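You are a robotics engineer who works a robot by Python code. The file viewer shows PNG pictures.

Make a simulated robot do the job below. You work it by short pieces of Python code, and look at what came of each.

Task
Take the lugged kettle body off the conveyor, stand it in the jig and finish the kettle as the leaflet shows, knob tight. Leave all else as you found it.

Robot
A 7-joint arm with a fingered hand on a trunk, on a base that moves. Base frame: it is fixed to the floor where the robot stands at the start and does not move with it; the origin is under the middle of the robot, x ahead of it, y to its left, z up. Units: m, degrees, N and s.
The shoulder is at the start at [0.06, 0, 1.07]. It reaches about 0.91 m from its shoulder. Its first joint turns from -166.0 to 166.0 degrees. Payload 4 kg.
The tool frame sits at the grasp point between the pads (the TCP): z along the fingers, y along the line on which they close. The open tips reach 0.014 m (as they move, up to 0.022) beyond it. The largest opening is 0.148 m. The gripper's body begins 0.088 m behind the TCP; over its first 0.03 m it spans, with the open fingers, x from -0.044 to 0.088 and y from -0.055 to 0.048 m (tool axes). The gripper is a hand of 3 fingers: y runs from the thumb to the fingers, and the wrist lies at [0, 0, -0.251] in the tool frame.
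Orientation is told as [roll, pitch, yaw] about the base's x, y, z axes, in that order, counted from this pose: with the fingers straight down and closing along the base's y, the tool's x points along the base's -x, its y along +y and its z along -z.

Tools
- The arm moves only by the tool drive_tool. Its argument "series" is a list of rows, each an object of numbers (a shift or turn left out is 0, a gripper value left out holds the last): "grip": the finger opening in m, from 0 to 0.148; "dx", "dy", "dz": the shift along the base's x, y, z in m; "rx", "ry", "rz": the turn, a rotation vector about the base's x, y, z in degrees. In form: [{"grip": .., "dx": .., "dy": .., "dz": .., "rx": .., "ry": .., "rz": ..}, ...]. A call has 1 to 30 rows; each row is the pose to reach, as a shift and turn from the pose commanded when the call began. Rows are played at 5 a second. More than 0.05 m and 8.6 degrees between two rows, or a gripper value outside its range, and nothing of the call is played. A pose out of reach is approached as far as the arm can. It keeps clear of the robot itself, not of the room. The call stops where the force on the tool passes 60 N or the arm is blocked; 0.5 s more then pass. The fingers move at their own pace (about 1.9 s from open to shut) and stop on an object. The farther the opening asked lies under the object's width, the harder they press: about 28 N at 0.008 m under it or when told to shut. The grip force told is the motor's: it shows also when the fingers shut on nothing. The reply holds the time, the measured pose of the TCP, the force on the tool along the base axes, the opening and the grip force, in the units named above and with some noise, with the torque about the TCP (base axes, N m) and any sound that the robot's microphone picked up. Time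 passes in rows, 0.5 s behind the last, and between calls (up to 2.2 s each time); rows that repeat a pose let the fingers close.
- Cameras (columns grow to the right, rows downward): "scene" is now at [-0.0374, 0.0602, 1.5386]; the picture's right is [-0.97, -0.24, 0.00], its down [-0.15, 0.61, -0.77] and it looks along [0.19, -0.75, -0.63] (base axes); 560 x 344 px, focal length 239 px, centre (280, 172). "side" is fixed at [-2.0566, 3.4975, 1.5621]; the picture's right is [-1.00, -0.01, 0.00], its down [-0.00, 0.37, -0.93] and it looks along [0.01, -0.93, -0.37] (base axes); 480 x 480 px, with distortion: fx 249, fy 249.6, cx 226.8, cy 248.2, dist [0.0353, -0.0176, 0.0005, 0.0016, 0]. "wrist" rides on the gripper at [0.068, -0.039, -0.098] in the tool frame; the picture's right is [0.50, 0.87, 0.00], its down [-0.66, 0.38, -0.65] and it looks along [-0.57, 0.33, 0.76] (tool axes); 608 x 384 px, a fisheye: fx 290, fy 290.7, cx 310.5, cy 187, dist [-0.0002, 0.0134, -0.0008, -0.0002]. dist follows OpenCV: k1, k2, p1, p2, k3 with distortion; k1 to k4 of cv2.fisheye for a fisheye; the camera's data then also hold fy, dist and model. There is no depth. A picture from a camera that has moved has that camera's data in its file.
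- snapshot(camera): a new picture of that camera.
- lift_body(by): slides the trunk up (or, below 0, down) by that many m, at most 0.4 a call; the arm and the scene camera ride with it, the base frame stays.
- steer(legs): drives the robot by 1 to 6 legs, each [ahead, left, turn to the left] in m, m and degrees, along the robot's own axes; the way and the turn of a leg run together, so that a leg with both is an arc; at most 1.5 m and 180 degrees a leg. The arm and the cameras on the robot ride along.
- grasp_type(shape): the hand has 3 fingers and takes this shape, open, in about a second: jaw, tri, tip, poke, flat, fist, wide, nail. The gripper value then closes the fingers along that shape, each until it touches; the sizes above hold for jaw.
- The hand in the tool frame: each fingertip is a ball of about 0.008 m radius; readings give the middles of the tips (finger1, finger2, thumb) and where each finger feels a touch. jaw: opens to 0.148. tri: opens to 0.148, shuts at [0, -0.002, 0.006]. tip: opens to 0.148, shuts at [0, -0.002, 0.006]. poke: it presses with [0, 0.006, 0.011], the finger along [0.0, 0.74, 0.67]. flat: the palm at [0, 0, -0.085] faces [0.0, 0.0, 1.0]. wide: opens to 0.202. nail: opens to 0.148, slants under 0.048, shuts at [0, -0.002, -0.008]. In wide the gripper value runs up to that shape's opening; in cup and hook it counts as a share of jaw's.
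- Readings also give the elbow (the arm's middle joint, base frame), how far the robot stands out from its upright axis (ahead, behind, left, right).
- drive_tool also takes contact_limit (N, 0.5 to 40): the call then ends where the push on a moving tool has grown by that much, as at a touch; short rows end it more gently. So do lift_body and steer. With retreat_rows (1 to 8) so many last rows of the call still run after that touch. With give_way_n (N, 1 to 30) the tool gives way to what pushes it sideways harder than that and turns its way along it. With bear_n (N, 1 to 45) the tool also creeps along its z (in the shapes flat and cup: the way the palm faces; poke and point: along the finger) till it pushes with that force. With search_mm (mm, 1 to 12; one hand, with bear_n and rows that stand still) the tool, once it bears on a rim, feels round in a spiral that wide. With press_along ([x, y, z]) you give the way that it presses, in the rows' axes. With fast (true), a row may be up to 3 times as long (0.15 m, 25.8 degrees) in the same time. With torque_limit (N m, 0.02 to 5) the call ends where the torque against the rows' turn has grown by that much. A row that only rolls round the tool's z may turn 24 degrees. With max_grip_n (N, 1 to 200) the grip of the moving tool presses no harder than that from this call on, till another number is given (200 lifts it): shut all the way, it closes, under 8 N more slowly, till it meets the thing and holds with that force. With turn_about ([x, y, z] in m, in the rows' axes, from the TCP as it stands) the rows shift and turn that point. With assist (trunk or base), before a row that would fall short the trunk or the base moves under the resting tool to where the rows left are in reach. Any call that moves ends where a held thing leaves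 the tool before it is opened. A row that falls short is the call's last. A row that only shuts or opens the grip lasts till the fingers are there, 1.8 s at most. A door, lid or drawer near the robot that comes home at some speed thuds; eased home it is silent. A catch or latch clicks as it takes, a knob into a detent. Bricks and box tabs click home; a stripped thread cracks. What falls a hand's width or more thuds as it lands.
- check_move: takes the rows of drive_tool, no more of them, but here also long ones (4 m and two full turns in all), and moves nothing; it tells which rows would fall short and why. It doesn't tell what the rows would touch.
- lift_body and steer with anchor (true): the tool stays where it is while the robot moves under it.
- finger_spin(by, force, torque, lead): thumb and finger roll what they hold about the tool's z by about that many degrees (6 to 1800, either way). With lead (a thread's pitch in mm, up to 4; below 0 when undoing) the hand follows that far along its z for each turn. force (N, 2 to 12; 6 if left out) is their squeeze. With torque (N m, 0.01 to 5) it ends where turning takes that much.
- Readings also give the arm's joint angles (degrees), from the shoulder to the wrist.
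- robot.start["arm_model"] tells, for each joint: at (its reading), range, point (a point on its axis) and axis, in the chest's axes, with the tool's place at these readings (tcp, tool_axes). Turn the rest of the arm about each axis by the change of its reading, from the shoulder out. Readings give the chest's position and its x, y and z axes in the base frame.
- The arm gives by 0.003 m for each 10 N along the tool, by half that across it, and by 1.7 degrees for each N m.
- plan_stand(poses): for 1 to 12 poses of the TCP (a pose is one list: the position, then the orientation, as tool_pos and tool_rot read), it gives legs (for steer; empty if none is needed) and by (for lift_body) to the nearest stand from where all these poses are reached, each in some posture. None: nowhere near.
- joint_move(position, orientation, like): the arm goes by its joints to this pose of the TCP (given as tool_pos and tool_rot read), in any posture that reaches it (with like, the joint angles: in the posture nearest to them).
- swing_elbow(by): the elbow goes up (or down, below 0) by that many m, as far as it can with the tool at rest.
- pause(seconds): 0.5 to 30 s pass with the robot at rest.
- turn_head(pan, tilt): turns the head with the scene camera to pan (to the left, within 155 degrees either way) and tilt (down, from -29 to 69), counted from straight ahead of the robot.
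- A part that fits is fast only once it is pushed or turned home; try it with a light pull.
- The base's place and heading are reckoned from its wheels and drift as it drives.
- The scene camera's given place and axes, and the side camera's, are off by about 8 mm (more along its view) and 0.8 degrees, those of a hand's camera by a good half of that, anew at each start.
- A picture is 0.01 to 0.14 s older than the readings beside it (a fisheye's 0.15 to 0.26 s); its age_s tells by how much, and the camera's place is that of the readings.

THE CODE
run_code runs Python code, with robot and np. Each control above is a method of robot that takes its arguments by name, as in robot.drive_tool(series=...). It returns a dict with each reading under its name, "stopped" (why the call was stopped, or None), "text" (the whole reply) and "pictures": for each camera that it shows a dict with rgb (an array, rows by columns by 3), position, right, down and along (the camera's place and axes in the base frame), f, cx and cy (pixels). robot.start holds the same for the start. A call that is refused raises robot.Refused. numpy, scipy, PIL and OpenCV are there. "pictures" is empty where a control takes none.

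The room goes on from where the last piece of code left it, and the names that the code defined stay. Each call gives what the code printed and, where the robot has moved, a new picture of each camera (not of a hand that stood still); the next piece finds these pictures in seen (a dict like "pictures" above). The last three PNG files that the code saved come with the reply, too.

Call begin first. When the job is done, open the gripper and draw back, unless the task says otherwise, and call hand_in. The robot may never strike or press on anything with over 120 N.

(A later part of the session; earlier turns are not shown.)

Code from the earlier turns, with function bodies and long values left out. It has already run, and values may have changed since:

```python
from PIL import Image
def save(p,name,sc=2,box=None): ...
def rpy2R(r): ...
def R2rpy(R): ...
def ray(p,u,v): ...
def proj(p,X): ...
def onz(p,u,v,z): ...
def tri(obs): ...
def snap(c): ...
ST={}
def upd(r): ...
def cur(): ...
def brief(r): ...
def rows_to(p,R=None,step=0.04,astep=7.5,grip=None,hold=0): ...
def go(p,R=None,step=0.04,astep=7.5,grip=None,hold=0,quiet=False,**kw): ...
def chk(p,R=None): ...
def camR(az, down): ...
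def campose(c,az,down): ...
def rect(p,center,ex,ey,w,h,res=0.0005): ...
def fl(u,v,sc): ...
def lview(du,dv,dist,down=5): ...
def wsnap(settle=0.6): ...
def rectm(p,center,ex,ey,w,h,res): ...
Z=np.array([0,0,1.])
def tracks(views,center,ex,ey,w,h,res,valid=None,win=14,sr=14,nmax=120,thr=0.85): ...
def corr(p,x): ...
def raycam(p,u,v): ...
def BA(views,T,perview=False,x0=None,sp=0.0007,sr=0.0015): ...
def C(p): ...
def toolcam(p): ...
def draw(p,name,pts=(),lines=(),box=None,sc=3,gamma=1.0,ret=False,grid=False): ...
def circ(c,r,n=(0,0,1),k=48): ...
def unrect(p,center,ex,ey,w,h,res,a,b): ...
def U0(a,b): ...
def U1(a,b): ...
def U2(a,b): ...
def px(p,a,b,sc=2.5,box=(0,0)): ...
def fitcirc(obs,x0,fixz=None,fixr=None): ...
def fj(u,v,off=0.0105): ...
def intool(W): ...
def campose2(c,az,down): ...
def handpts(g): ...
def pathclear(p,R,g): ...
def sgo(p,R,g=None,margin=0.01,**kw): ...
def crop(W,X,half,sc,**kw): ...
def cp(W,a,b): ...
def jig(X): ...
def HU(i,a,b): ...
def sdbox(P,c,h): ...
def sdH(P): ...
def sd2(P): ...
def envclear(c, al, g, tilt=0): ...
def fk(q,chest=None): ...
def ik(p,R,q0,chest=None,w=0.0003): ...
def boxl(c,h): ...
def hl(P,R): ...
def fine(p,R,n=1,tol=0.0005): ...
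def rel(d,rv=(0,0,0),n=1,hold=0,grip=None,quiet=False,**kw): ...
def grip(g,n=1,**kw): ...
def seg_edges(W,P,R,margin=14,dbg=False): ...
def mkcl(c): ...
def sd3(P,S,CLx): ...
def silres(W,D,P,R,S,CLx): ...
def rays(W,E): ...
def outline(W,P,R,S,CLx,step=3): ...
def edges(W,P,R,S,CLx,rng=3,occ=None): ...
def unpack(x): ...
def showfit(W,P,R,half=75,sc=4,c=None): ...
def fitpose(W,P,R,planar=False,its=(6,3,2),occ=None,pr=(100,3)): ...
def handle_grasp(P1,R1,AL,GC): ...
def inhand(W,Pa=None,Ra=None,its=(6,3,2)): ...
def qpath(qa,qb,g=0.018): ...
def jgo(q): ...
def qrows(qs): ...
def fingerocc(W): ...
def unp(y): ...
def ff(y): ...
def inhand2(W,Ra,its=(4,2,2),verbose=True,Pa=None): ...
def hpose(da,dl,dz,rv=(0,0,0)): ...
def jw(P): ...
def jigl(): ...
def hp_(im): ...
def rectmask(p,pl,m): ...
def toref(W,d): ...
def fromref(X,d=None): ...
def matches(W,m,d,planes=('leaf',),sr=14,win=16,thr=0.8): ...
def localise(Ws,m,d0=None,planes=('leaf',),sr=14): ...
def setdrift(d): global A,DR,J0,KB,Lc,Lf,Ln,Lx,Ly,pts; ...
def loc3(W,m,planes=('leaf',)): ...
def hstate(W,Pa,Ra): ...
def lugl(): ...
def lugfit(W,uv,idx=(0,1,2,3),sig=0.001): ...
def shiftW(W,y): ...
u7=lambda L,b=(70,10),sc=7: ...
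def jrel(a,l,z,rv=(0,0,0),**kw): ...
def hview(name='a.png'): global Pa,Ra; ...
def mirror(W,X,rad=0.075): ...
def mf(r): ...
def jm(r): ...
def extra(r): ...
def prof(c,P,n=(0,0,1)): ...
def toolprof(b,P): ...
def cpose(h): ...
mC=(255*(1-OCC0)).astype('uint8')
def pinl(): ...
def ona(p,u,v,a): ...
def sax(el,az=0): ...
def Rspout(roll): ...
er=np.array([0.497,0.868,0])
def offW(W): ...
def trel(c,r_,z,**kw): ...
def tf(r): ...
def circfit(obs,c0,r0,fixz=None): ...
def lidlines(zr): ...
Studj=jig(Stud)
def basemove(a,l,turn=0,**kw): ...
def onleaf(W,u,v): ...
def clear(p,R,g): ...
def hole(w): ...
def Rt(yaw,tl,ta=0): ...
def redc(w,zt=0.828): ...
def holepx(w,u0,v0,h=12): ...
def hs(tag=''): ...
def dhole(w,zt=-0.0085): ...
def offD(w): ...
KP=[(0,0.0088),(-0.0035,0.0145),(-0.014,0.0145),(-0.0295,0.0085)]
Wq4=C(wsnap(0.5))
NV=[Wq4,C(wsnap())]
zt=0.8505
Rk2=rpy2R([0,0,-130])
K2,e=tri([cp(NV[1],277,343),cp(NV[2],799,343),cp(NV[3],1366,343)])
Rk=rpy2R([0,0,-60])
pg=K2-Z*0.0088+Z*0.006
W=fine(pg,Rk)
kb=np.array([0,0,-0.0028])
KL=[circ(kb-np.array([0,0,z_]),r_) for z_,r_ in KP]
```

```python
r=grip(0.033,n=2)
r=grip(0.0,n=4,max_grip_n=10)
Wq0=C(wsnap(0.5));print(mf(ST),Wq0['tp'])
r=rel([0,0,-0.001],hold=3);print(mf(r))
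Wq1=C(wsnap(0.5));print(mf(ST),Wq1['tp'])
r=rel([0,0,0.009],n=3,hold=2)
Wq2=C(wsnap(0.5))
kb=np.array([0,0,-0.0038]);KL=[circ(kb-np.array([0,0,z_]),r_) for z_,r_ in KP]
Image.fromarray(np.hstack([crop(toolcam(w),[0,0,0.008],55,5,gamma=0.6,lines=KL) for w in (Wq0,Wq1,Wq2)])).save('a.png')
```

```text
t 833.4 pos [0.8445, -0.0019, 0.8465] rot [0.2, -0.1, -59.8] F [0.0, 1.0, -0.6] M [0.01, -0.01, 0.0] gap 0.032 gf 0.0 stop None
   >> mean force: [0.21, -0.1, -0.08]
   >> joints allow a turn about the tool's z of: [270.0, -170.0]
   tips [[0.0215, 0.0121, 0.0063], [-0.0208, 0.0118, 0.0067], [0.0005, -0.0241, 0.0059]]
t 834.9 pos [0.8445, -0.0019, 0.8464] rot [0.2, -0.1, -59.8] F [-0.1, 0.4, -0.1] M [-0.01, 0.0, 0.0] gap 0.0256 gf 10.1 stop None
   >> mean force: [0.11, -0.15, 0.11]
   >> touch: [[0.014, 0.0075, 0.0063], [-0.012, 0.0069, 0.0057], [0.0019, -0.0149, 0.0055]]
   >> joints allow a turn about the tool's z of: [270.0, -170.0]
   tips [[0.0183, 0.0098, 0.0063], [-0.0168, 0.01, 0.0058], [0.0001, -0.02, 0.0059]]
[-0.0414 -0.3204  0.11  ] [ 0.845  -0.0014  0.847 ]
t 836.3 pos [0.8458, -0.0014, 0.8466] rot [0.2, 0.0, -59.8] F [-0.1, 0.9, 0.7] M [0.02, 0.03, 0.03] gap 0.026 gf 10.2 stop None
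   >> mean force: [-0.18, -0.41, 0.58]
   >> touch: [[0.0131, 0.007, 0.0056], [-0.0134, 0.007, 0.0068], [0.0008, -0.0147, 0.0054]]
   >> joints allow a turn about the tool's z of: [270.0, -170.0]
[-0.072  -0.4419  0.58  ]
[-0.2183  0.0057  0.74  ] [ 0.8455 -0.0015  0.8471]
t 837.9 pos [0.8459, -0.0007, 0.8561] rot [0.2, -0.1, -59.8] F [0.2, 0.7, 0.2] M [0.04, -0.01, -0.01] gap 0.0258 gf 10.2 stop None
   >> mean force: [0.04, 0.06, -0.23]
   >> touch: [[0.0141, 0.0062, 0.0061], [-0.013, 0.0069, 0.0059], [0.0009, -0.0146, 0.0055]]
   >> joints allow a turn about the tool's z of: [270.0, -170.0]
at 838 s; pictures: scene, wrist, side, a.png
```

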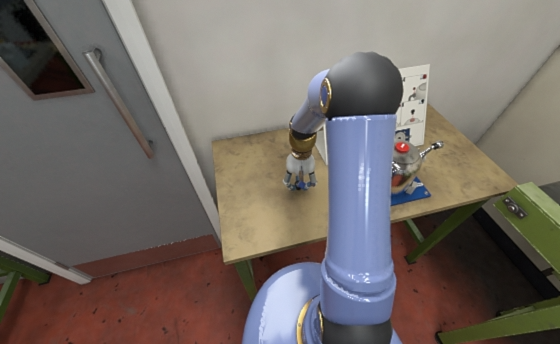

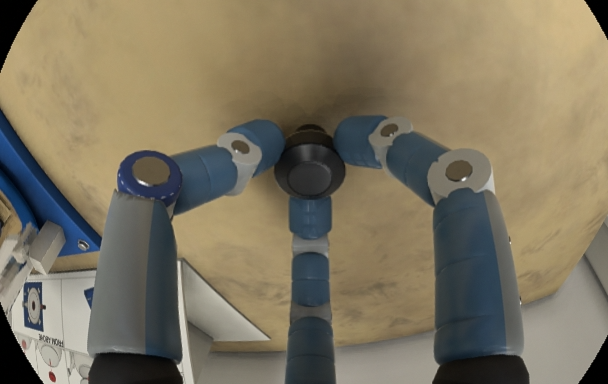

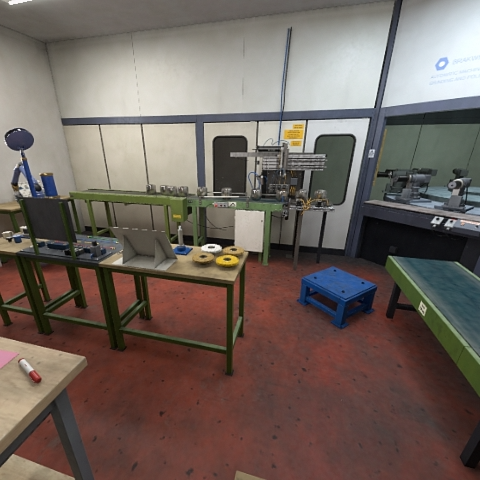

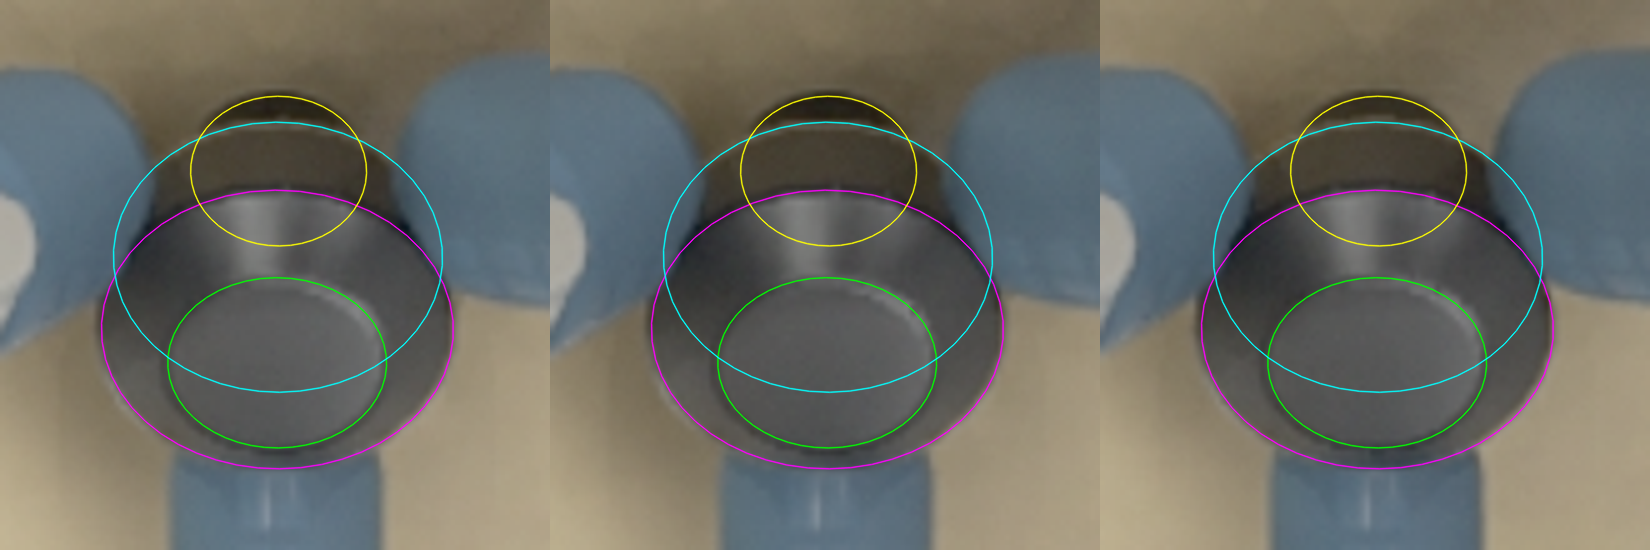

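```python
r=go(jw([0.03,0.26,0.24]),rpy2R([0,0,-40]),step=0.02,quiet=True);assert not r['stopped']
Rk=rpy2R([0,0,-10]);Stud=jw(Studj)
pk=jw([Studj[0],Studj[1],0.232])
r=sgo(pk,Rk,step=0.02);assert not r['stopped'];print(ST['joint angles'])
W=fine(pk,Rk);Wq3=loc3(W,mC);print(np.round(jig(Wq3['tp'])*1e3,1),R2rpy(Wq3['tR']))
Image.fromarray(crop(toolcam(Wq3),[0,0,0.008],55,5,gamma=0.6,lines=KL)).save('a.png')
Image.fromarray(crop(Wq3,Stud,50,8,lines=[circ(Stud,0.0022),circ(Stud-Z*0.0128,0.003),circ(Stud-Z*0.0128,0.019)])).save('b.png')
```

```text
t 845.0 pos [0.7251, -0.2811, 1.064] rot [0.2, -0.6, -9.9] F [0.1, 0.7, -0.5] M [0.01, 0.02, 0.01] gap 0.026 gf 9.5 stop None
   >> touch: [[0.0128, 0.0059, 0.0047], [-0.0126, 0.0067, 0.0058], [0.0014, -0.0146, 0.0063]]
   >> joints allow a turn about the tool's z of: [340.0, -40.0]
[47.5, 29.3, 5.0, 72.4, -1.9, 78.1, -136.2]
fine err mm [-0.8 -0.4  0.9] [ 0.1 -0.3  0. ]
loc n 154 med 0.06 extra [-0.33 -0.38  0.27]
[  0.4  -2.4 231.4] [ -0.1089   0.2981 -10.0484]
at 847 s; pictures: scene, wrist, side, a.png, b.png
```

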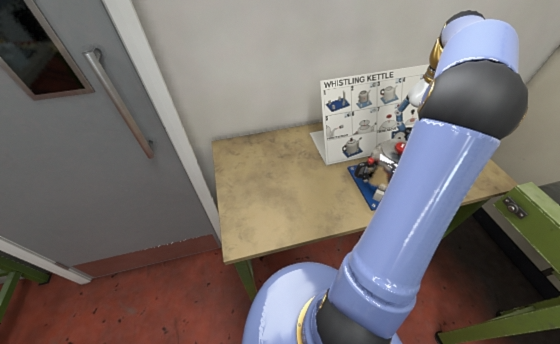

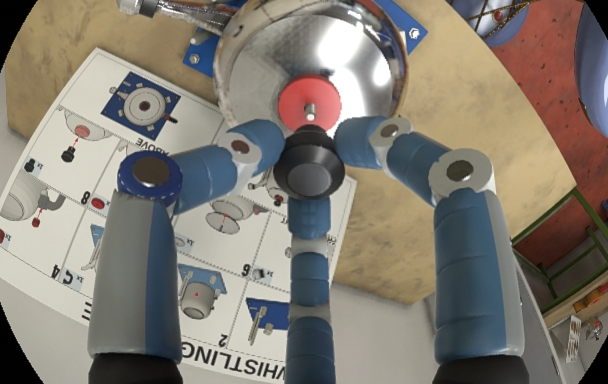

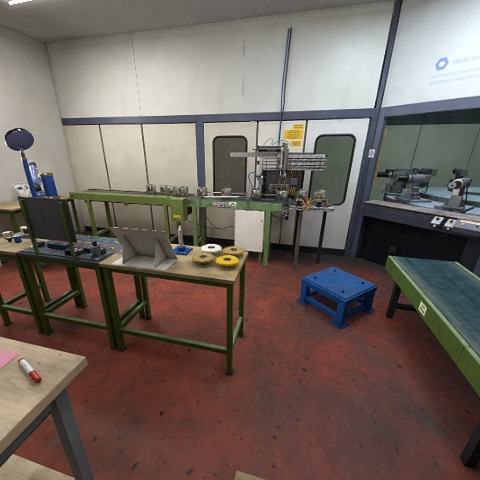

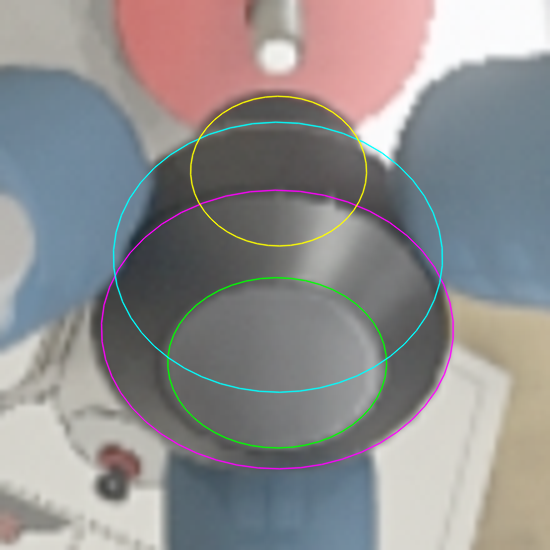

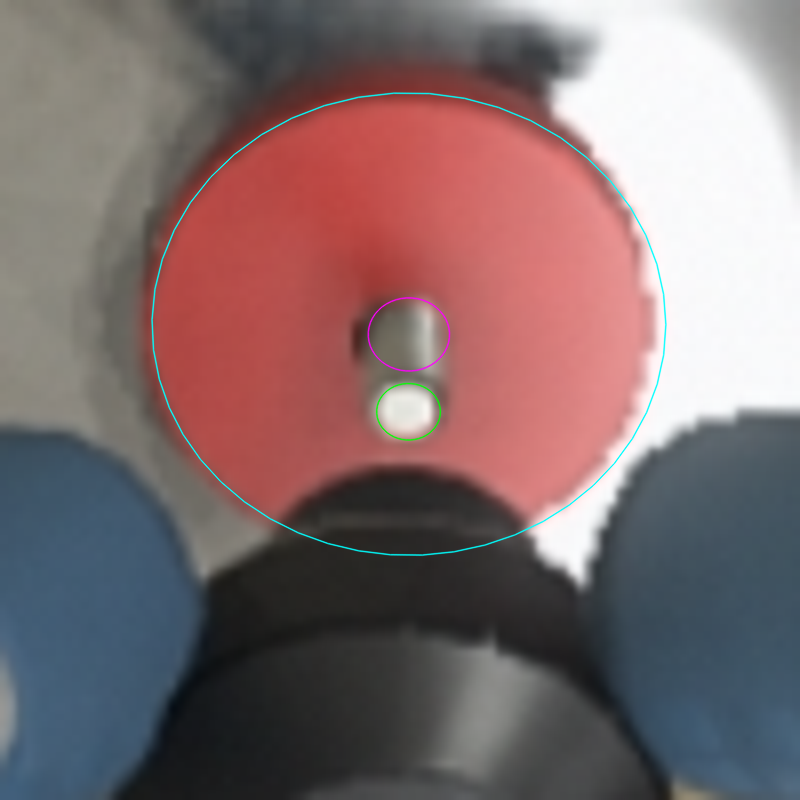

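```python
bK=-0.0003*er+np.array([0,0,0.0265])
def offK(w): return (jig(Stud)-jig(w['tp']+w['tR']@bK))*1e3
o=offK(Wq3);print(o)
r=jrel(o[0],o[1],o[2]+5,n=4,hold=1,quiet=True)
Wq4=loc3(C(wsnap(0.7)),mC);o=offK(Wq4);print(o,R2rpy(Wq4['tR']));F0=mf(ST)
r=jrel(o[0]*0.9,o[1]*0.9,o[2]+2,hold=1,quiet=True)
Wq5=loc3(C(wsnap(0.7)),mC);o=offK(Wq5);print(o);F0=(F0+mf(ST))/2
dx=o[:2]*0.8 if np.linalg.norm(o[:2])>0.4 else np.zeros(2)
for i in range(14):
    r=jrel(dx[0],dx[1],-1.0,hold=2,quiet=True);dx=np.zeros(2)
    f=mf(r)-F0;print(f.round(1),np.round(jig(r['tool_pos'])*1e3,1),r['finger_gap'],extra(r))
    if f[2]>2 or extra(r): break
Wq6=loc3(C(wsnap(0.7)),mC);print(offK(Wq6),mf(ST)-F0)
Image.fromarray(np.hstack([crop(toolcam(w),[0,0,0.012],60,6,gamma=0.7,lines=KL) for w in (Wq5,Wq6)])).save('a.png')
```

```text
[ -0.4814   0.1822 -23.543 ]
loc n 154 med 0.07 extra [-0.59  0.39 -0.39]
[-0.5502  0.6227 -5.339 ] [ -0.1298   0.2802 -10.0315]
loc n 150 med 0.08 extra [-0.21 -0.17 -0.3 ]
[ 0.9063  0.3799 -1.5974]
[-0.  -0.  -0.3] [  1.   -1.6 208.1] 0.0257 []
[0.4 0.3 0.2] [  1.1  -1.8 207.8] 0.0257 []
[-0.5  0.1 -0.7] [  0.   -1.7 206.7] 0.0257 []
[-0.1 -0.2 -0.2] [  1.   -2.  205.2] 0.0257 []
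[-0.3 -0.   0.3] [  1.3  -2.4 203.5] 0.0257 []
[-0.4 -0.1 -0.5] [  1.3  -2.5 203.5] 0.0257 []
[-0.3  0.3  0.1] [  1.9  -2.2 202.1] 0.0257 []
[-0.  -0.3 -0.3] [  0.1  -2.  200.8] 0.0257 []
[-0.7 -0.2 -1.2] [  1.9  -1.9 200.3] 0.0256 []
[-0.9 -1.1 -0.7] [  1.8  -2.3 200.1] 0.0256 []
[-0.7 -1.   2. ] [  1.6  -2.4 199.8] 0.0257 []
[-0.2 -1.8  5. ] [  0.4  -2.  199. ] 0.0258 []
loc n 153 med 0.08 extra [-0.88  0.01 -0.01]
[ 0.0368 -0.0416  8.636 ] [-0.4416 -1.8537  4.705 ]
at 859 s; pictures: scene, wrist, side, a.png
```

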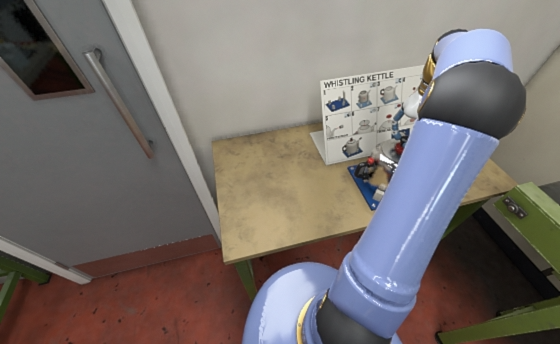

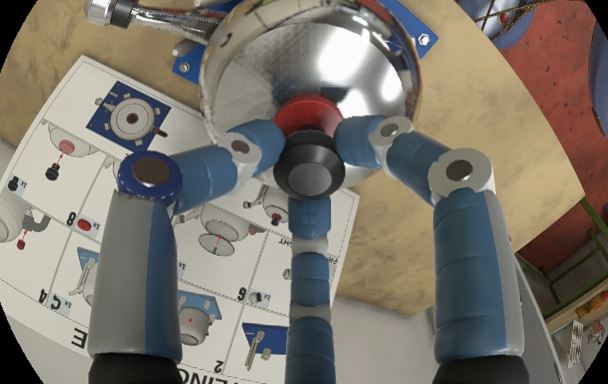

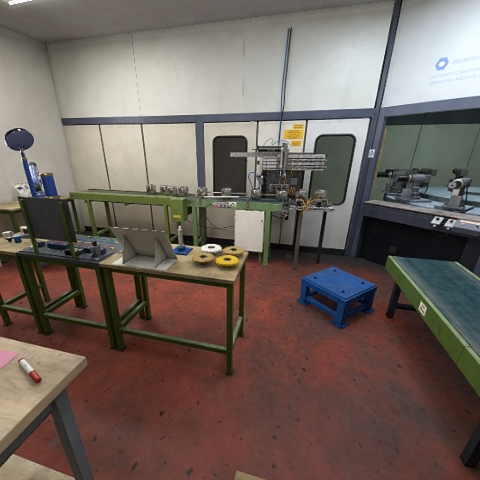

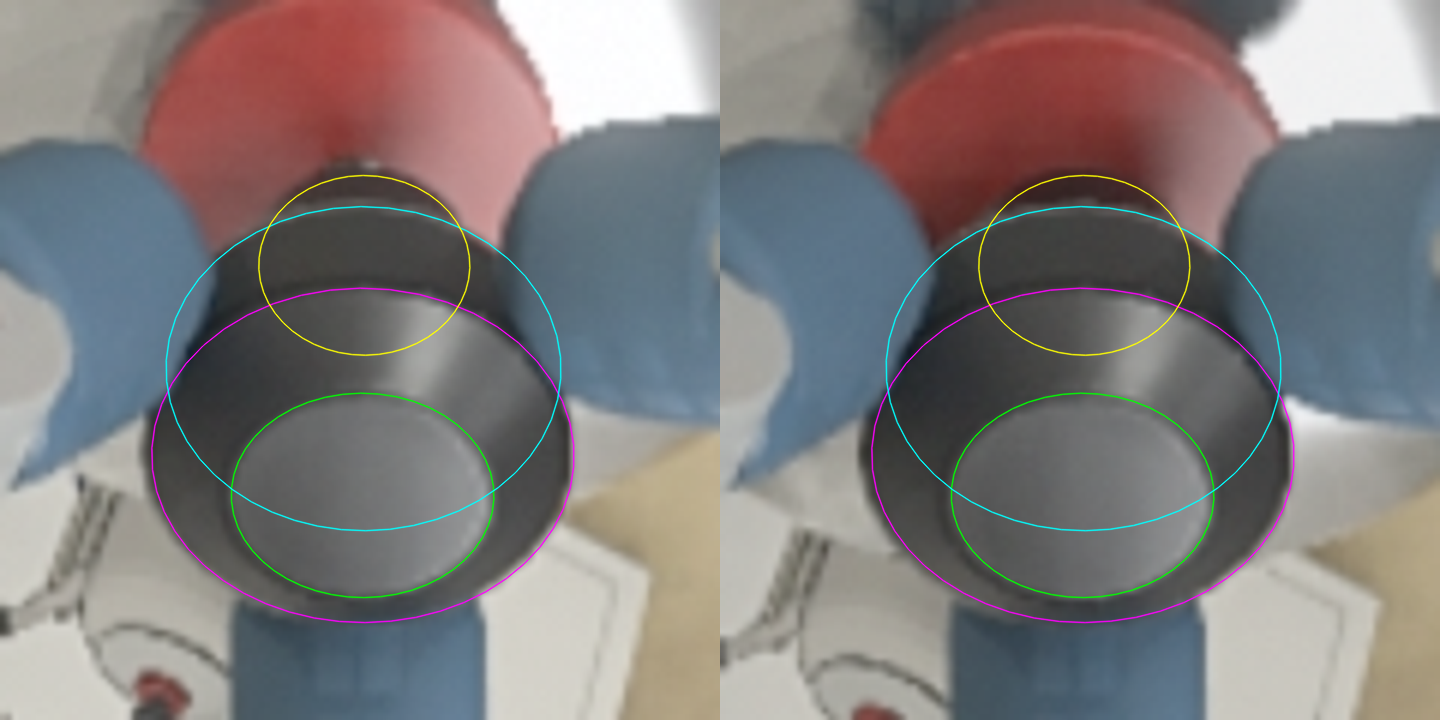

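```python
r=jrel(0,-0.5,0.4,hold=3,quiet=True);print((mf(r)-F0).round(1))
LOG=[];turned=0
def turn(deg,n,tl=0.15,bear=3,hold=2,dz=0,**kw):
    global turned
    y0=ST['tool_rot'][2]
    if bear: kw['bear_n']=bear
    r=rel([0,0,dz],rv=(0,0,-deg),n=n,hold=hold,quiet=True,torque_limit=tl,**kw)
    dy=(y0-r['tool_rot'][2]+180)%360-180;turned+=dy
    print('turned',round(turned),'pos',np.round(jig(r['tool_pos'])*1e3,1),'F',mf(r).round(1),'M',r['moment'],'gap',r['finger_gap'],'j7',r['joint angles'][6],'rp',r['tool_rot'][:2],extra(r));return r
for i in range(6):
    r=turn(45,4)
    if r['stopped'] or extra(r): break
W=C(wsnap(0.7))
```

```text
[ 0.  -0.9  3.3]
turned 45 pos [  0.5  -2.4 198.9] F [-0.6 -0.4  2.4] M [0.02, 0.02, 0.0] gap 0.0266 j7 -94.2 rp [0.3, 0.1] []
turned 90 pos [  0.4  -2.4 198.7] F [-0.3 -0.6  3.4] M [-0.06, 0.02, 0.06] gap 0.0266 j7 -52.3 rp [0.2, 0.1] []
turned 135 pos [  0.2  -2.3 198.8] F [-1.5 -1.1  3. ] M [0.01, -0.02, 0.04] gap 0.0257 j7 -10.3 rp [0.3, 0.3] []
turned 180 pos [  0.2  -2.2 198.8] F [-0.4 -0.1  3. ] M [-0.03, -0.04, -0.02] gap 0.0256 j7 31.5 rp [0.0, 0.3] []
turned 225 pos [  0.2  -2.2 198.6] F [-0.2 -0.2  2.6] M [0.01, 0.04, 0.04] gap 0.0256 j7 73.0 rp [0.1, 0.3] []
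turned 270 pos [  0.3  -1.9 198.6] F [ 0.3 -0.1  3.4] M [0.02, 0.02, 0.04] gap 0.0256 j7 114.2 rp [0.0, 0.2] []
at 869 s; pictures: scene, wrist, side
```

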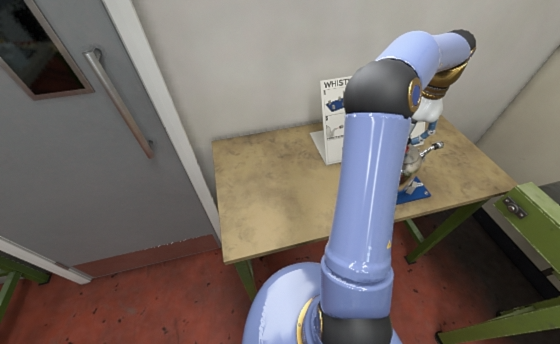

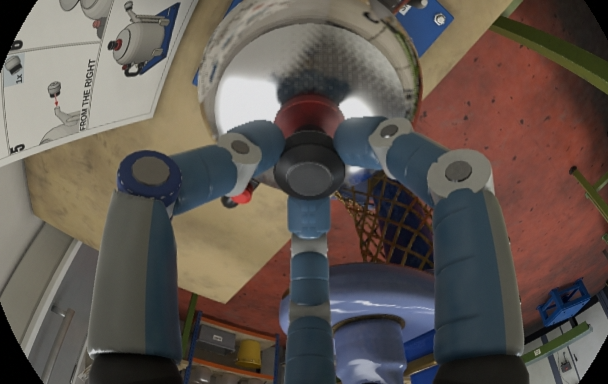

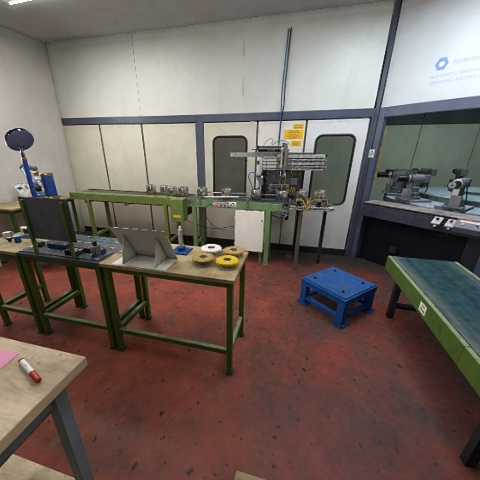

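```python
r=turn(25,2)
for i in range(7):
    r=jrel(0,0,0.6,hold=2,quiet=True)
    f=mf(r);print(f.round(1),np.round(jig(r['tool_pos'])*1e3,1),r['finger_gap'],extra(r))
    if f[2]<-1.8 or extra(r): break
```

```text
turned 296 pos [  1.3  -1.6 198.9] F [-0.4  0.1  3. ] M [0.01, 0.01, 0.02] gap 0.0261 j7 137.1 rp [-0.1, 0.1] []
[-0.6  0.4  1.2] [  1.3  -1.6 199. ] 0.0261 []
[-0.6  0.2  1.5] [  1.2  -1.6 199.1] 0.0261 []
[-0.4  0.2 -1.7] [  1.3  -1.6 199.3] 0.0261 []
[-0.4  0.2 -2.3] [  1.3  -1.6 199.3] 0.0261 []
at 873 s; pictures: scene, wrist, side
```

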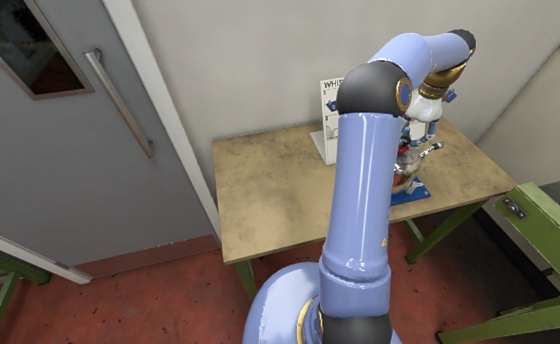

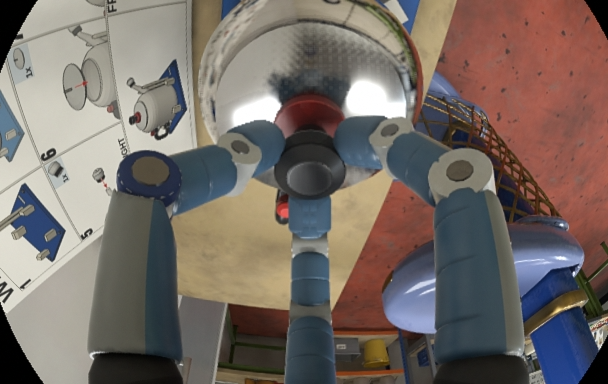

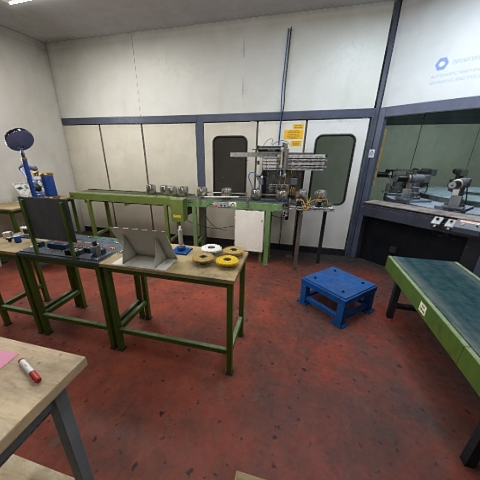

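```python
def rewind(deg,gN=10):
    r=upd(robot.drive_tool(series=[{'grip':0.042}]*2))
    r=rel([0,0,0],rv=(0,0,deg),n=int(np.ceil(deg/20)),hold=1,quiet=True);print('back j7',r['joint angles'],np.round(jig(r['tool_pos'])*1e3,1),r['stopped'],r['tool_rot'])
    w=C(wsnap(0.5))
    r=upd(robot.drive_tool(series=[{'grip':0.032}]*1))
    r=upd(robot.drive_tool(series=[{'grip':0.0}]*4,max_grip_n=gN));print('grip',r['finger_gap'],r['grasp_force'],mf(r).round(1),r['touch'] if 'touch' in r else None);return w
r=jrel(0,0,-0.9,hold=2,quiet=True);print(mf(r))
RW=[rewind(295)]
for i in range(5):
    r=turn(58,4)
    if r['stopped'] or extra(r): break
Image.fromarray(crop(toolcam(RW[0]),[0,0,0.012],70,6,gamma=0.7,lines=KL)).save('a.png')
```

```text
[ 0.4418  0.9709 -2.15  ]
back j7 [49.3, 31.1, 8.3, 75.7, -4.6, 73.8, -134.5] [  1.5  -2.9 199.8] None [0.1, 0.3, -9.7]
grip 0.0252 6.8 [ 0.3 -0.2 -0.1] [[0.0136, 0.007, 0.0064], [-0.0117, 0.0069, 0.0061], [0.0011, -0.0153, 0.0058]]
turned 353 pos [  1.1  -2.4 198.7] F [ 1.3 -0.3  3.4] M [0.04, 0.0, 0.03] gap 0.0255 j7 -80.6 rp [0.0, 0.0] []
turned 412 pos [  0.8  -2.4 198.5] F [ 0.3 -1.6  2.7] M [0.02, -0.01, 0.03] gap 0.0256 j7 -26.7 rp [0.4, 0.3] []
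turned 470 pos [  1.2  -2.5 197.9] F [ 0.8 -0.9  3. ] M [-0.03, 0.01, 0.02] gap 0.0256 j7 27.1 rp [0.2, 0.4] []
turned 528 pos [  1.3  -2.2 197.6] F [ 0.4 -0.5  3.2] M [-0.04, -0.02, 0.02] gap 0.0256 j7 80.6 rp [0.0, 0.4] []
turned 585 pos [  1.6  -1.9 197.4] F [ 0.3 -1.1  3. ] M [0.0, 0.01, 0.02] gap 0.0258 j7 133.4 rp [-0.2, 0.4] []
at 889 s; pictures: scene, wrist, side, a.png
```

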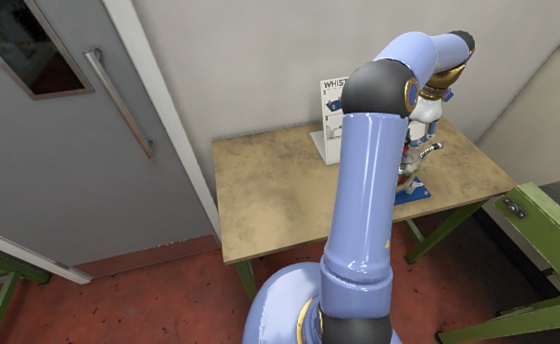

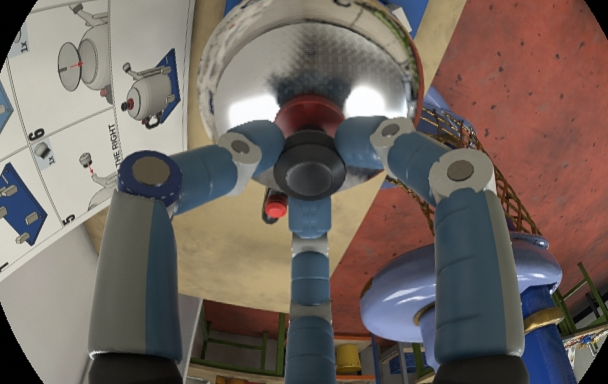

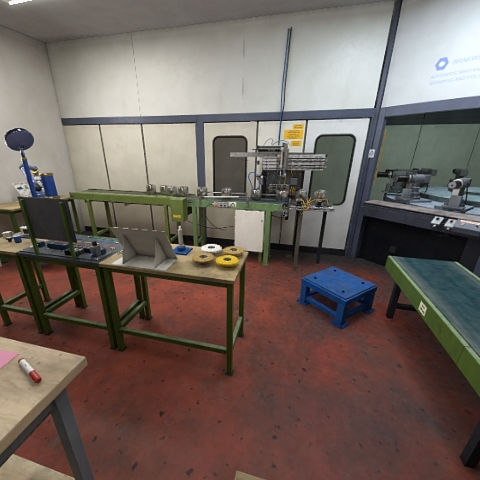

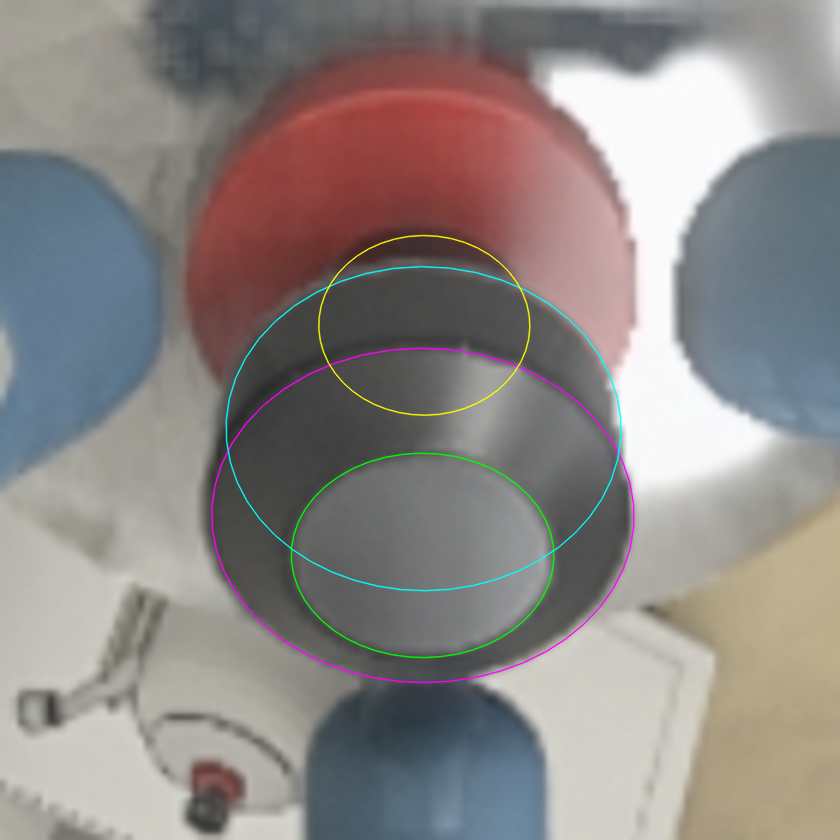

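```python
def stroke(tl=0.12):
    r=jrel(0,0,1.2,hold=1,quiet=True)
    RW.append(rewind(290))
    for i in range(5):
        r=turn(58,5,tl=tl)
        if r['stopped'] or extra(r) or abs(r['moment'][2])>0.11: return True
    return False
done=stroke()
Image.fromarray(crop(toolcam(RW[-1]),[0,0,0.012],70,6,gamma=0.7,lines=KL)).save('a.png')
```

```text
back j7 [50.6, 31.2, 10.3, 76.1, -5.8, 73.7, -133.7] [  1.2  -2.4 197.4] None [0.1, 0.5, -9.7]
grip 0.0328 6.6 [0.3 0.3 0.1] [[0.0131, 0.0079, 0.0036], [-0.0136, 0.0072, 0.0049], [0.0, -0.0162, 0.0053]]
turned 644 pos [  1.3  -2.3 195.5] F [1.  0.4 3.1] M [0.01, -0.01, 0.03] gap 0.0333 j7 -79.7 rp [0.2, 0.2] []
turned 701 pos [  1.1  -2.3 195.3] F [ 2.5 -0.1  2.8] M [0.0, -0.01, 0.04] gap 0.0331 j7 -26.0 rp [0.1, 0.1] []
turned 760 pos [  1.6  -2.2 195.4] F [ 1.2 -1.3  3.5] M [-0.03, 0.03, 0.04] gap 0.0331 j7 27.7 rp [0.2, 0.4] []
turned 817 pos [  1.3  -2.1 195.4] F [ 0.3 -2.3  3.6] M [-0.04, -0.01, 0.0] gap 0.0326 j7 81.0 rp [-0.2, 0.4] []
turned 876 pos [  1.2  -2.  194.9] F [-2.7 -0.1  3.6] M [0.03, -0.01, 0.03] gap 0.0334 j7 134.3 rp [0.0, 0.0] []
at 904 s; pictures: scene, wrist, side, a.png
```

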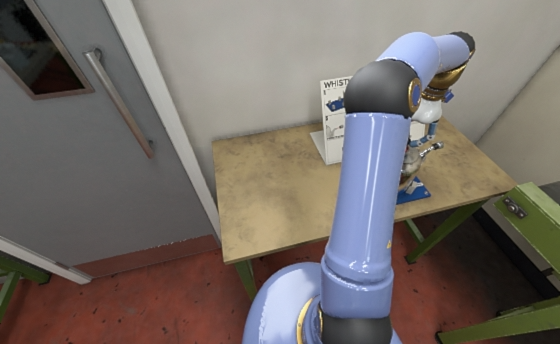

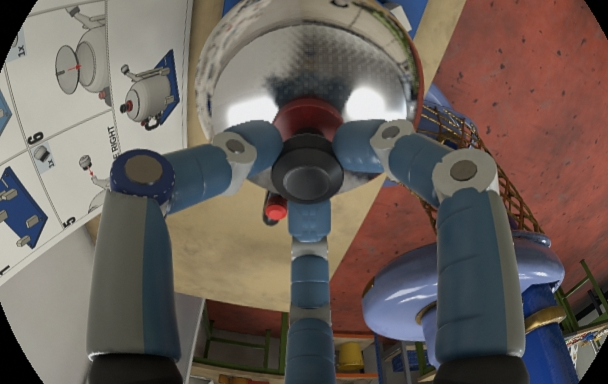

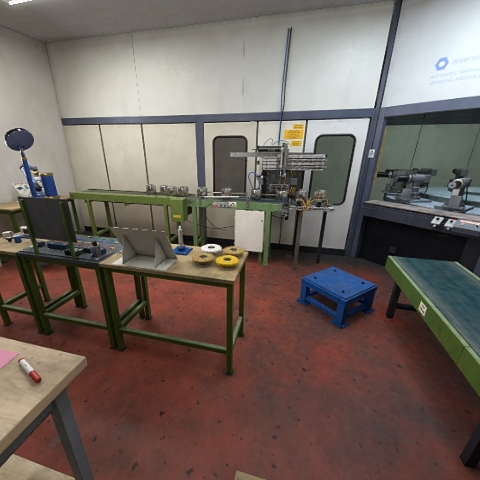

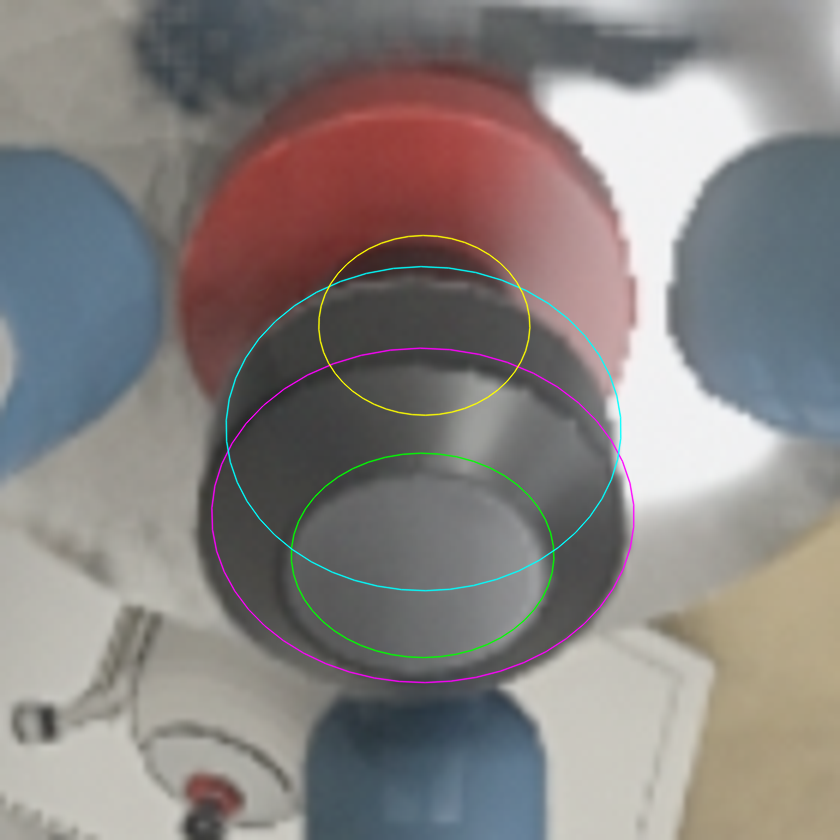

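```python
r=jrel(0,0,1.2,hold=1,quiet=True)
r=upd(robot.drive_tool(series=[{'grip':0.044}]*2))
r=jrel(-0.5,0,2.5,rv=(0,0,290),n=15,hold=1,quiet=True);print(r['joint angles'],np.round(jig(r['tool_pos'])*1e3,1))
RW.append(C(wsnap(0.7)))
RWl=[loc3(w,mC) for w in RW]
def kz(z): return [circ(jw([Studj[0],Studj[1],z+z_]),r_) for z_,r_ in KP[:3]]+[circ(jw([Studj[0],Studj[1],0.1686]),0.019)]
Image.fromarray(np.hstack([crop(w,jw([0,-0.0025,0.19]),55,5,gamma=0.7,lines=kz(0.202)) for w in RWl])).save('a.png')
```

```text
[51.4, 31.0, 11.4, 76.3, -6.2, 73.4, -133.5] [  0.6  -2.4 198.3]
loc n 140 med 0.07 extra [-0.26  1.02 -0.32]
loc n 138 med 0.08 extra [-0.78  0.88 -0.55]
loc n 137 med 0.08 extra [-0.13  0.11 -0.66]
at 911 s; pictures: scene, wrist, side, a.png
```

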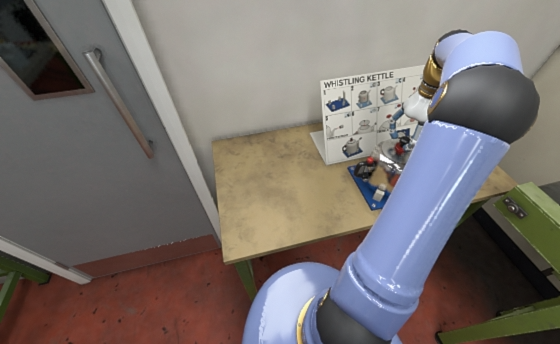

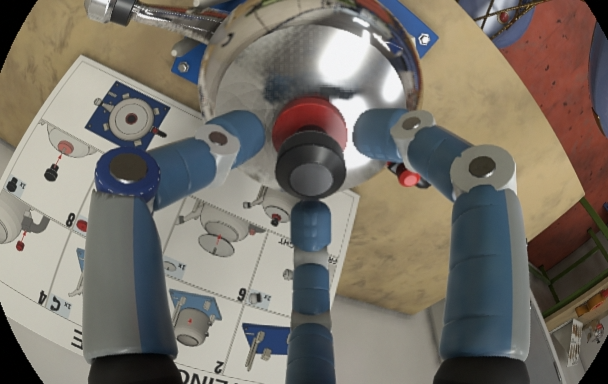

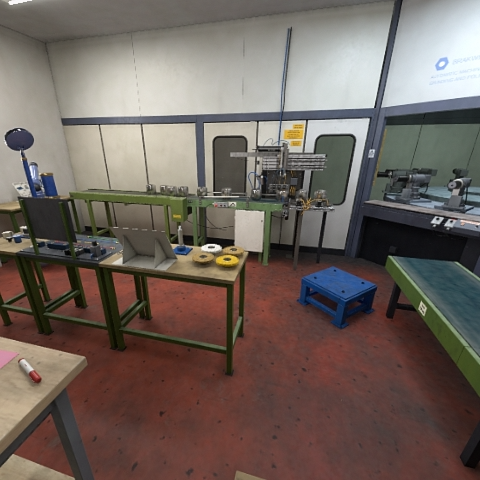

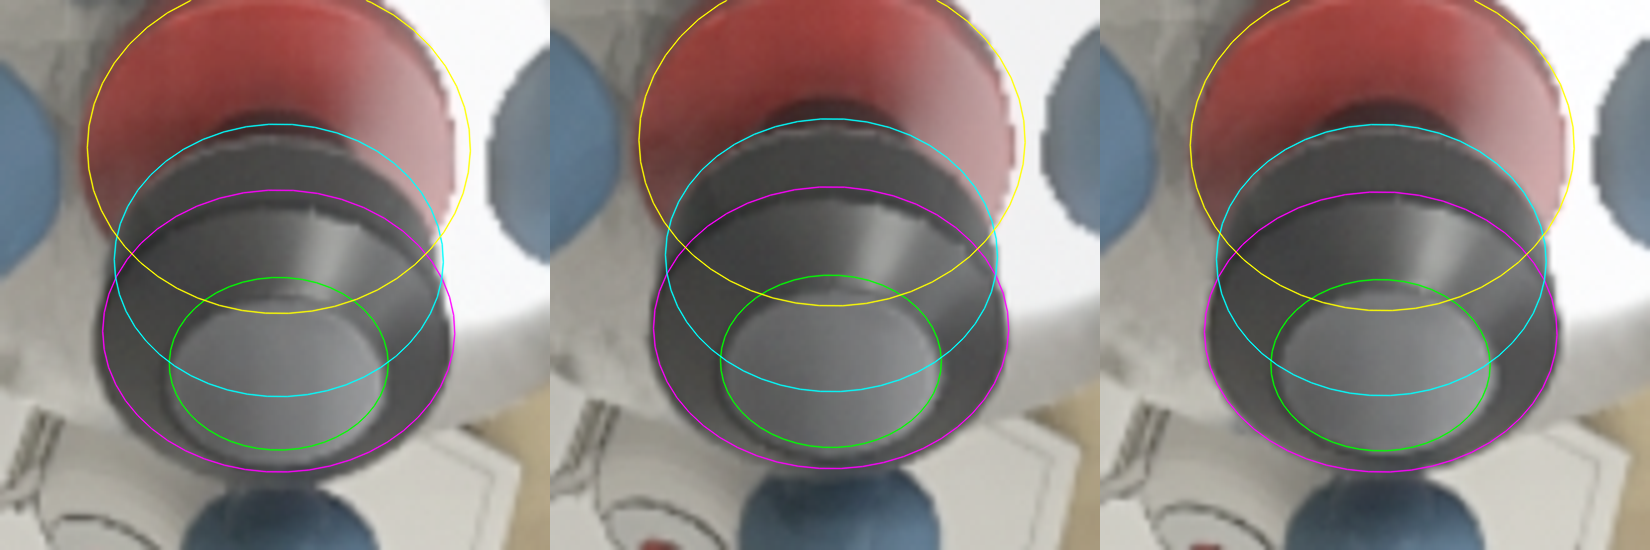

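```python
def kz2(z): return [circ(jw([Studj[0],Studj[1],z+z_]),r_) for z_,r_ in KP[:1]]+[circ(jw([Studj[0],Studj[1],0.1686]),0.019),circ(jw([Studj[0],Studj[1],0.1525]),0.053)]
Image.fromarray(np.hstack([draw(w,'',box=(260,5,360,215),sc=4,ret=True,gamma=0.7,lines=kz2(0.202)) for w in [Wq6]+RWl])).save('a.png')
```

```text
at 911 s; pictures: a.png
```

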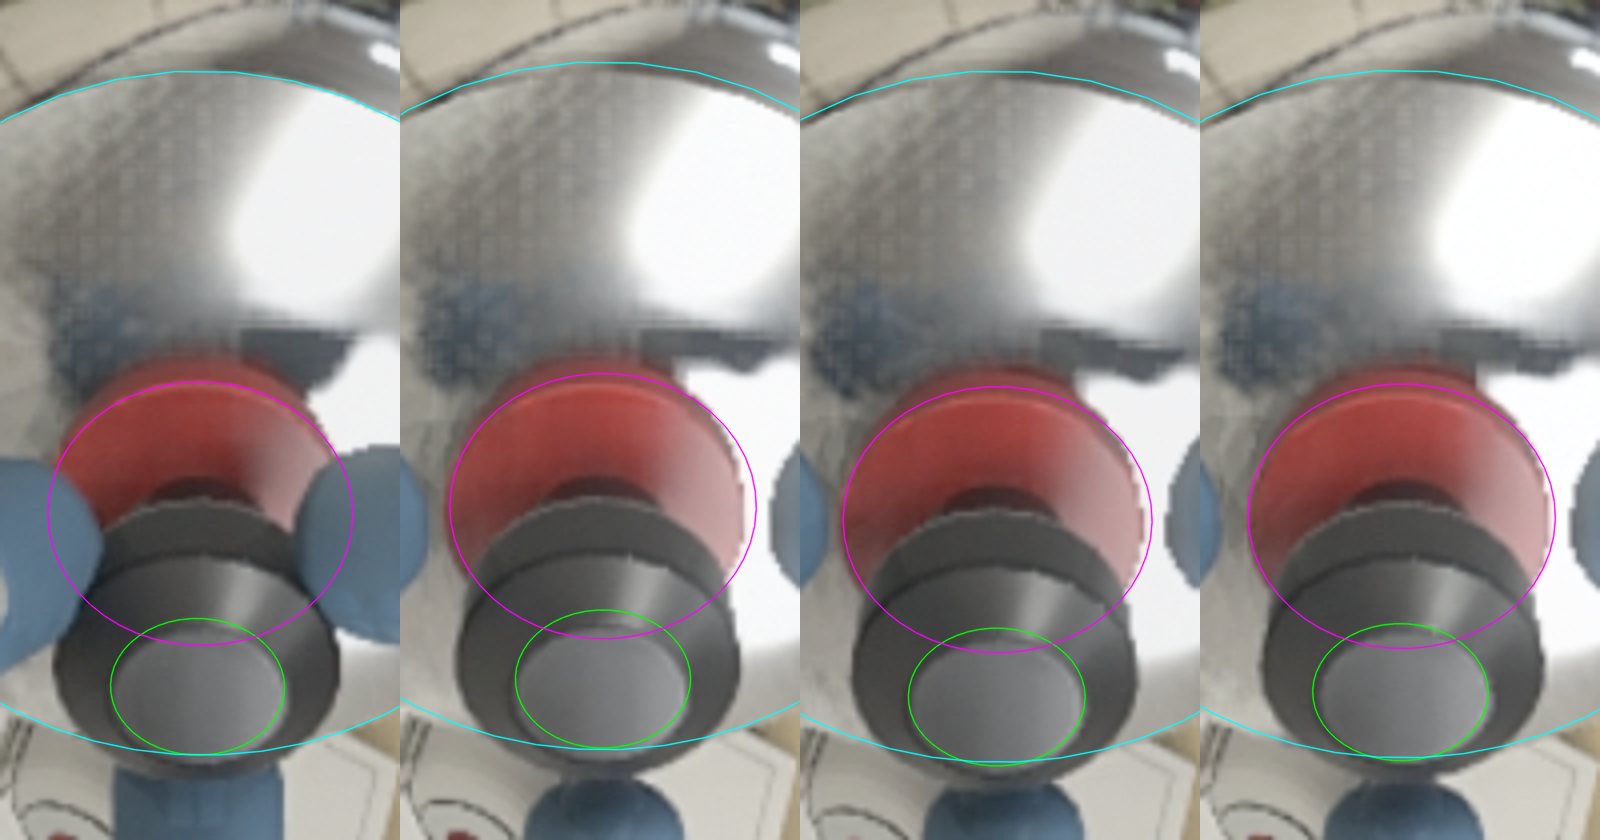

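```python
def regrip(gN=10):
    r=upd(robot.drive_tool(series=[{'grip':0.0}]*4,max_grip_n=gN));print('grip',r['finger_gap'],r['grasp_force'],mf(r).round(1),r['fingertips']);return r
def run290(tl=0.12):
    for i in range(5):
        r=turn(58,5,tl=tl,bear=2)
        if r['stopped'] or extra(r) or abs(r['moment'][2])>0.11: return True
    return False
def back(zt,deg=290):
    r=jrel(0,0,0.8,hold=1,quiet=True)
    r=upd(robot.drive_tool(series=[{'grip':0.044}]*2))
    dz=zt-jig(r['tool_pos'])[2]*1e3
    r=jrel(0,0,dz,rv=(0,0,deg),n=int(np.ceil(deg/20)),hold=1,quiet=True)
    w=loc3(C(wsnap(0.6)),mC);RWl.append(w);print('back',r['joint angles'],np.round(jig(w['tp'])*1e3,1));return w
r=jrel(0.5,0,1.0,hold=1,quiet=True)
regrip();done=run290()
if not done:
    back(198.6);regrip();done=run290()
if not done: back(198.0)
Image.fromarray(np.hstack([draw(w,'',box=(260,5,360,215),sc=4,ret=True,gamma=0.7,lines=kz2(0.202)) for w in RWl[-3:]])).save('a.png')
```

```text
grip 0.0262 6.7 [0.2 0.3 0.2] [[0.0175, 0.0103, 0.005], [-0.018, 0.0112, 0.0058], [0.0008, -0.0209, 0.0061]]
turned 934 pos [  1.7  -2.1 198.1] F [0.1 0.3 1.9] M [0.02, -0.01, 0.05] gap 0.0275 j7 -79.4 rp [-0.2, 0.0] []
turned 992 pos [  1.8  -1.9 198.1] F [-0.2  0.   1.8] M [0.0, 0.03, 0.06] gap 0.0269 j7 -25.8 rp [0.1, 0.3] []
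turned 1050 pos [  1.9  -2.  197.7] F [0.4 0.2 2.6] M [-0.02, 0.02, 0.02] gap 0.0273 j7 28.3 rp [0.1, 0.3] []
turned 1107 pos [  2.1  -2.2 197.7] F [-0.2 -0.3  2. ] M [0.01, -0.01, 0.04] gap 0.0275 j7 81.3 rp [-0.1, -0.1] []
turned 1165 pos [  1.5  -2.8 197.4] F [-0.1  0.   2.1] M [0.01, -0.01, 0.01] gap 0.0271 j7 134.4 rp [0.0, 0.2] []
loc n 135 med 0.09 extra [-0.31  0.12 -0.19]
back [51.9, 31.1, 12.2, 76.2, -6.5, 73.6, -133.1] [  0.8  -1.5 199.1]
grip 0.0247 6.8 [0.5 0.1 0.2] [[0.0185, 0.0098, 0.005], [-0.0175, 0.0102, 0.0064], [0.0001, -0.0199, 0.0062]]
turned 1223 pos [  1.   -3.5 198.8] F [-0.2  0.   1.2] M [0.0, -0.01, 0.03] gap 0.0254 j7 -79.3 rp [0.1, 0.1] []
turned 1281 pos [ -0.3  -2.  197.8] F [-1.1  0.2  1.6] M [0.0, 0.0, -0.01] gap 0.0259 j7 -25.5 rp [0.1, 0.1] []
turned 1339 pos [  1.4  -0.6 196.4] F [0.2 1.9 2.4] M [0.02, 0.01, 0.06] gap 0.0261 j7 28.4 rp [0.1, 0.2] []
turned 1397 pos [  1.3  -0.6 196.4] F [1.6 1.9 2.9] M [0.03, -0.01, 0.08] gap 0.0263 j7 81.6 rp [-0.1, 0.3] []
turned 1455 pos [  2.   -1.2 198.7] F [2.3 1.4 1. ] M [0.01, -0.02, 0.12] gap 0.0253 j7 135.0 rp [0.0, 0.2] ['stopped in row 7: the torque grew by the amount asked; the commanded pose is now the measured one']
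at 939 s; pictures: scene, wrist, side, a.png
```

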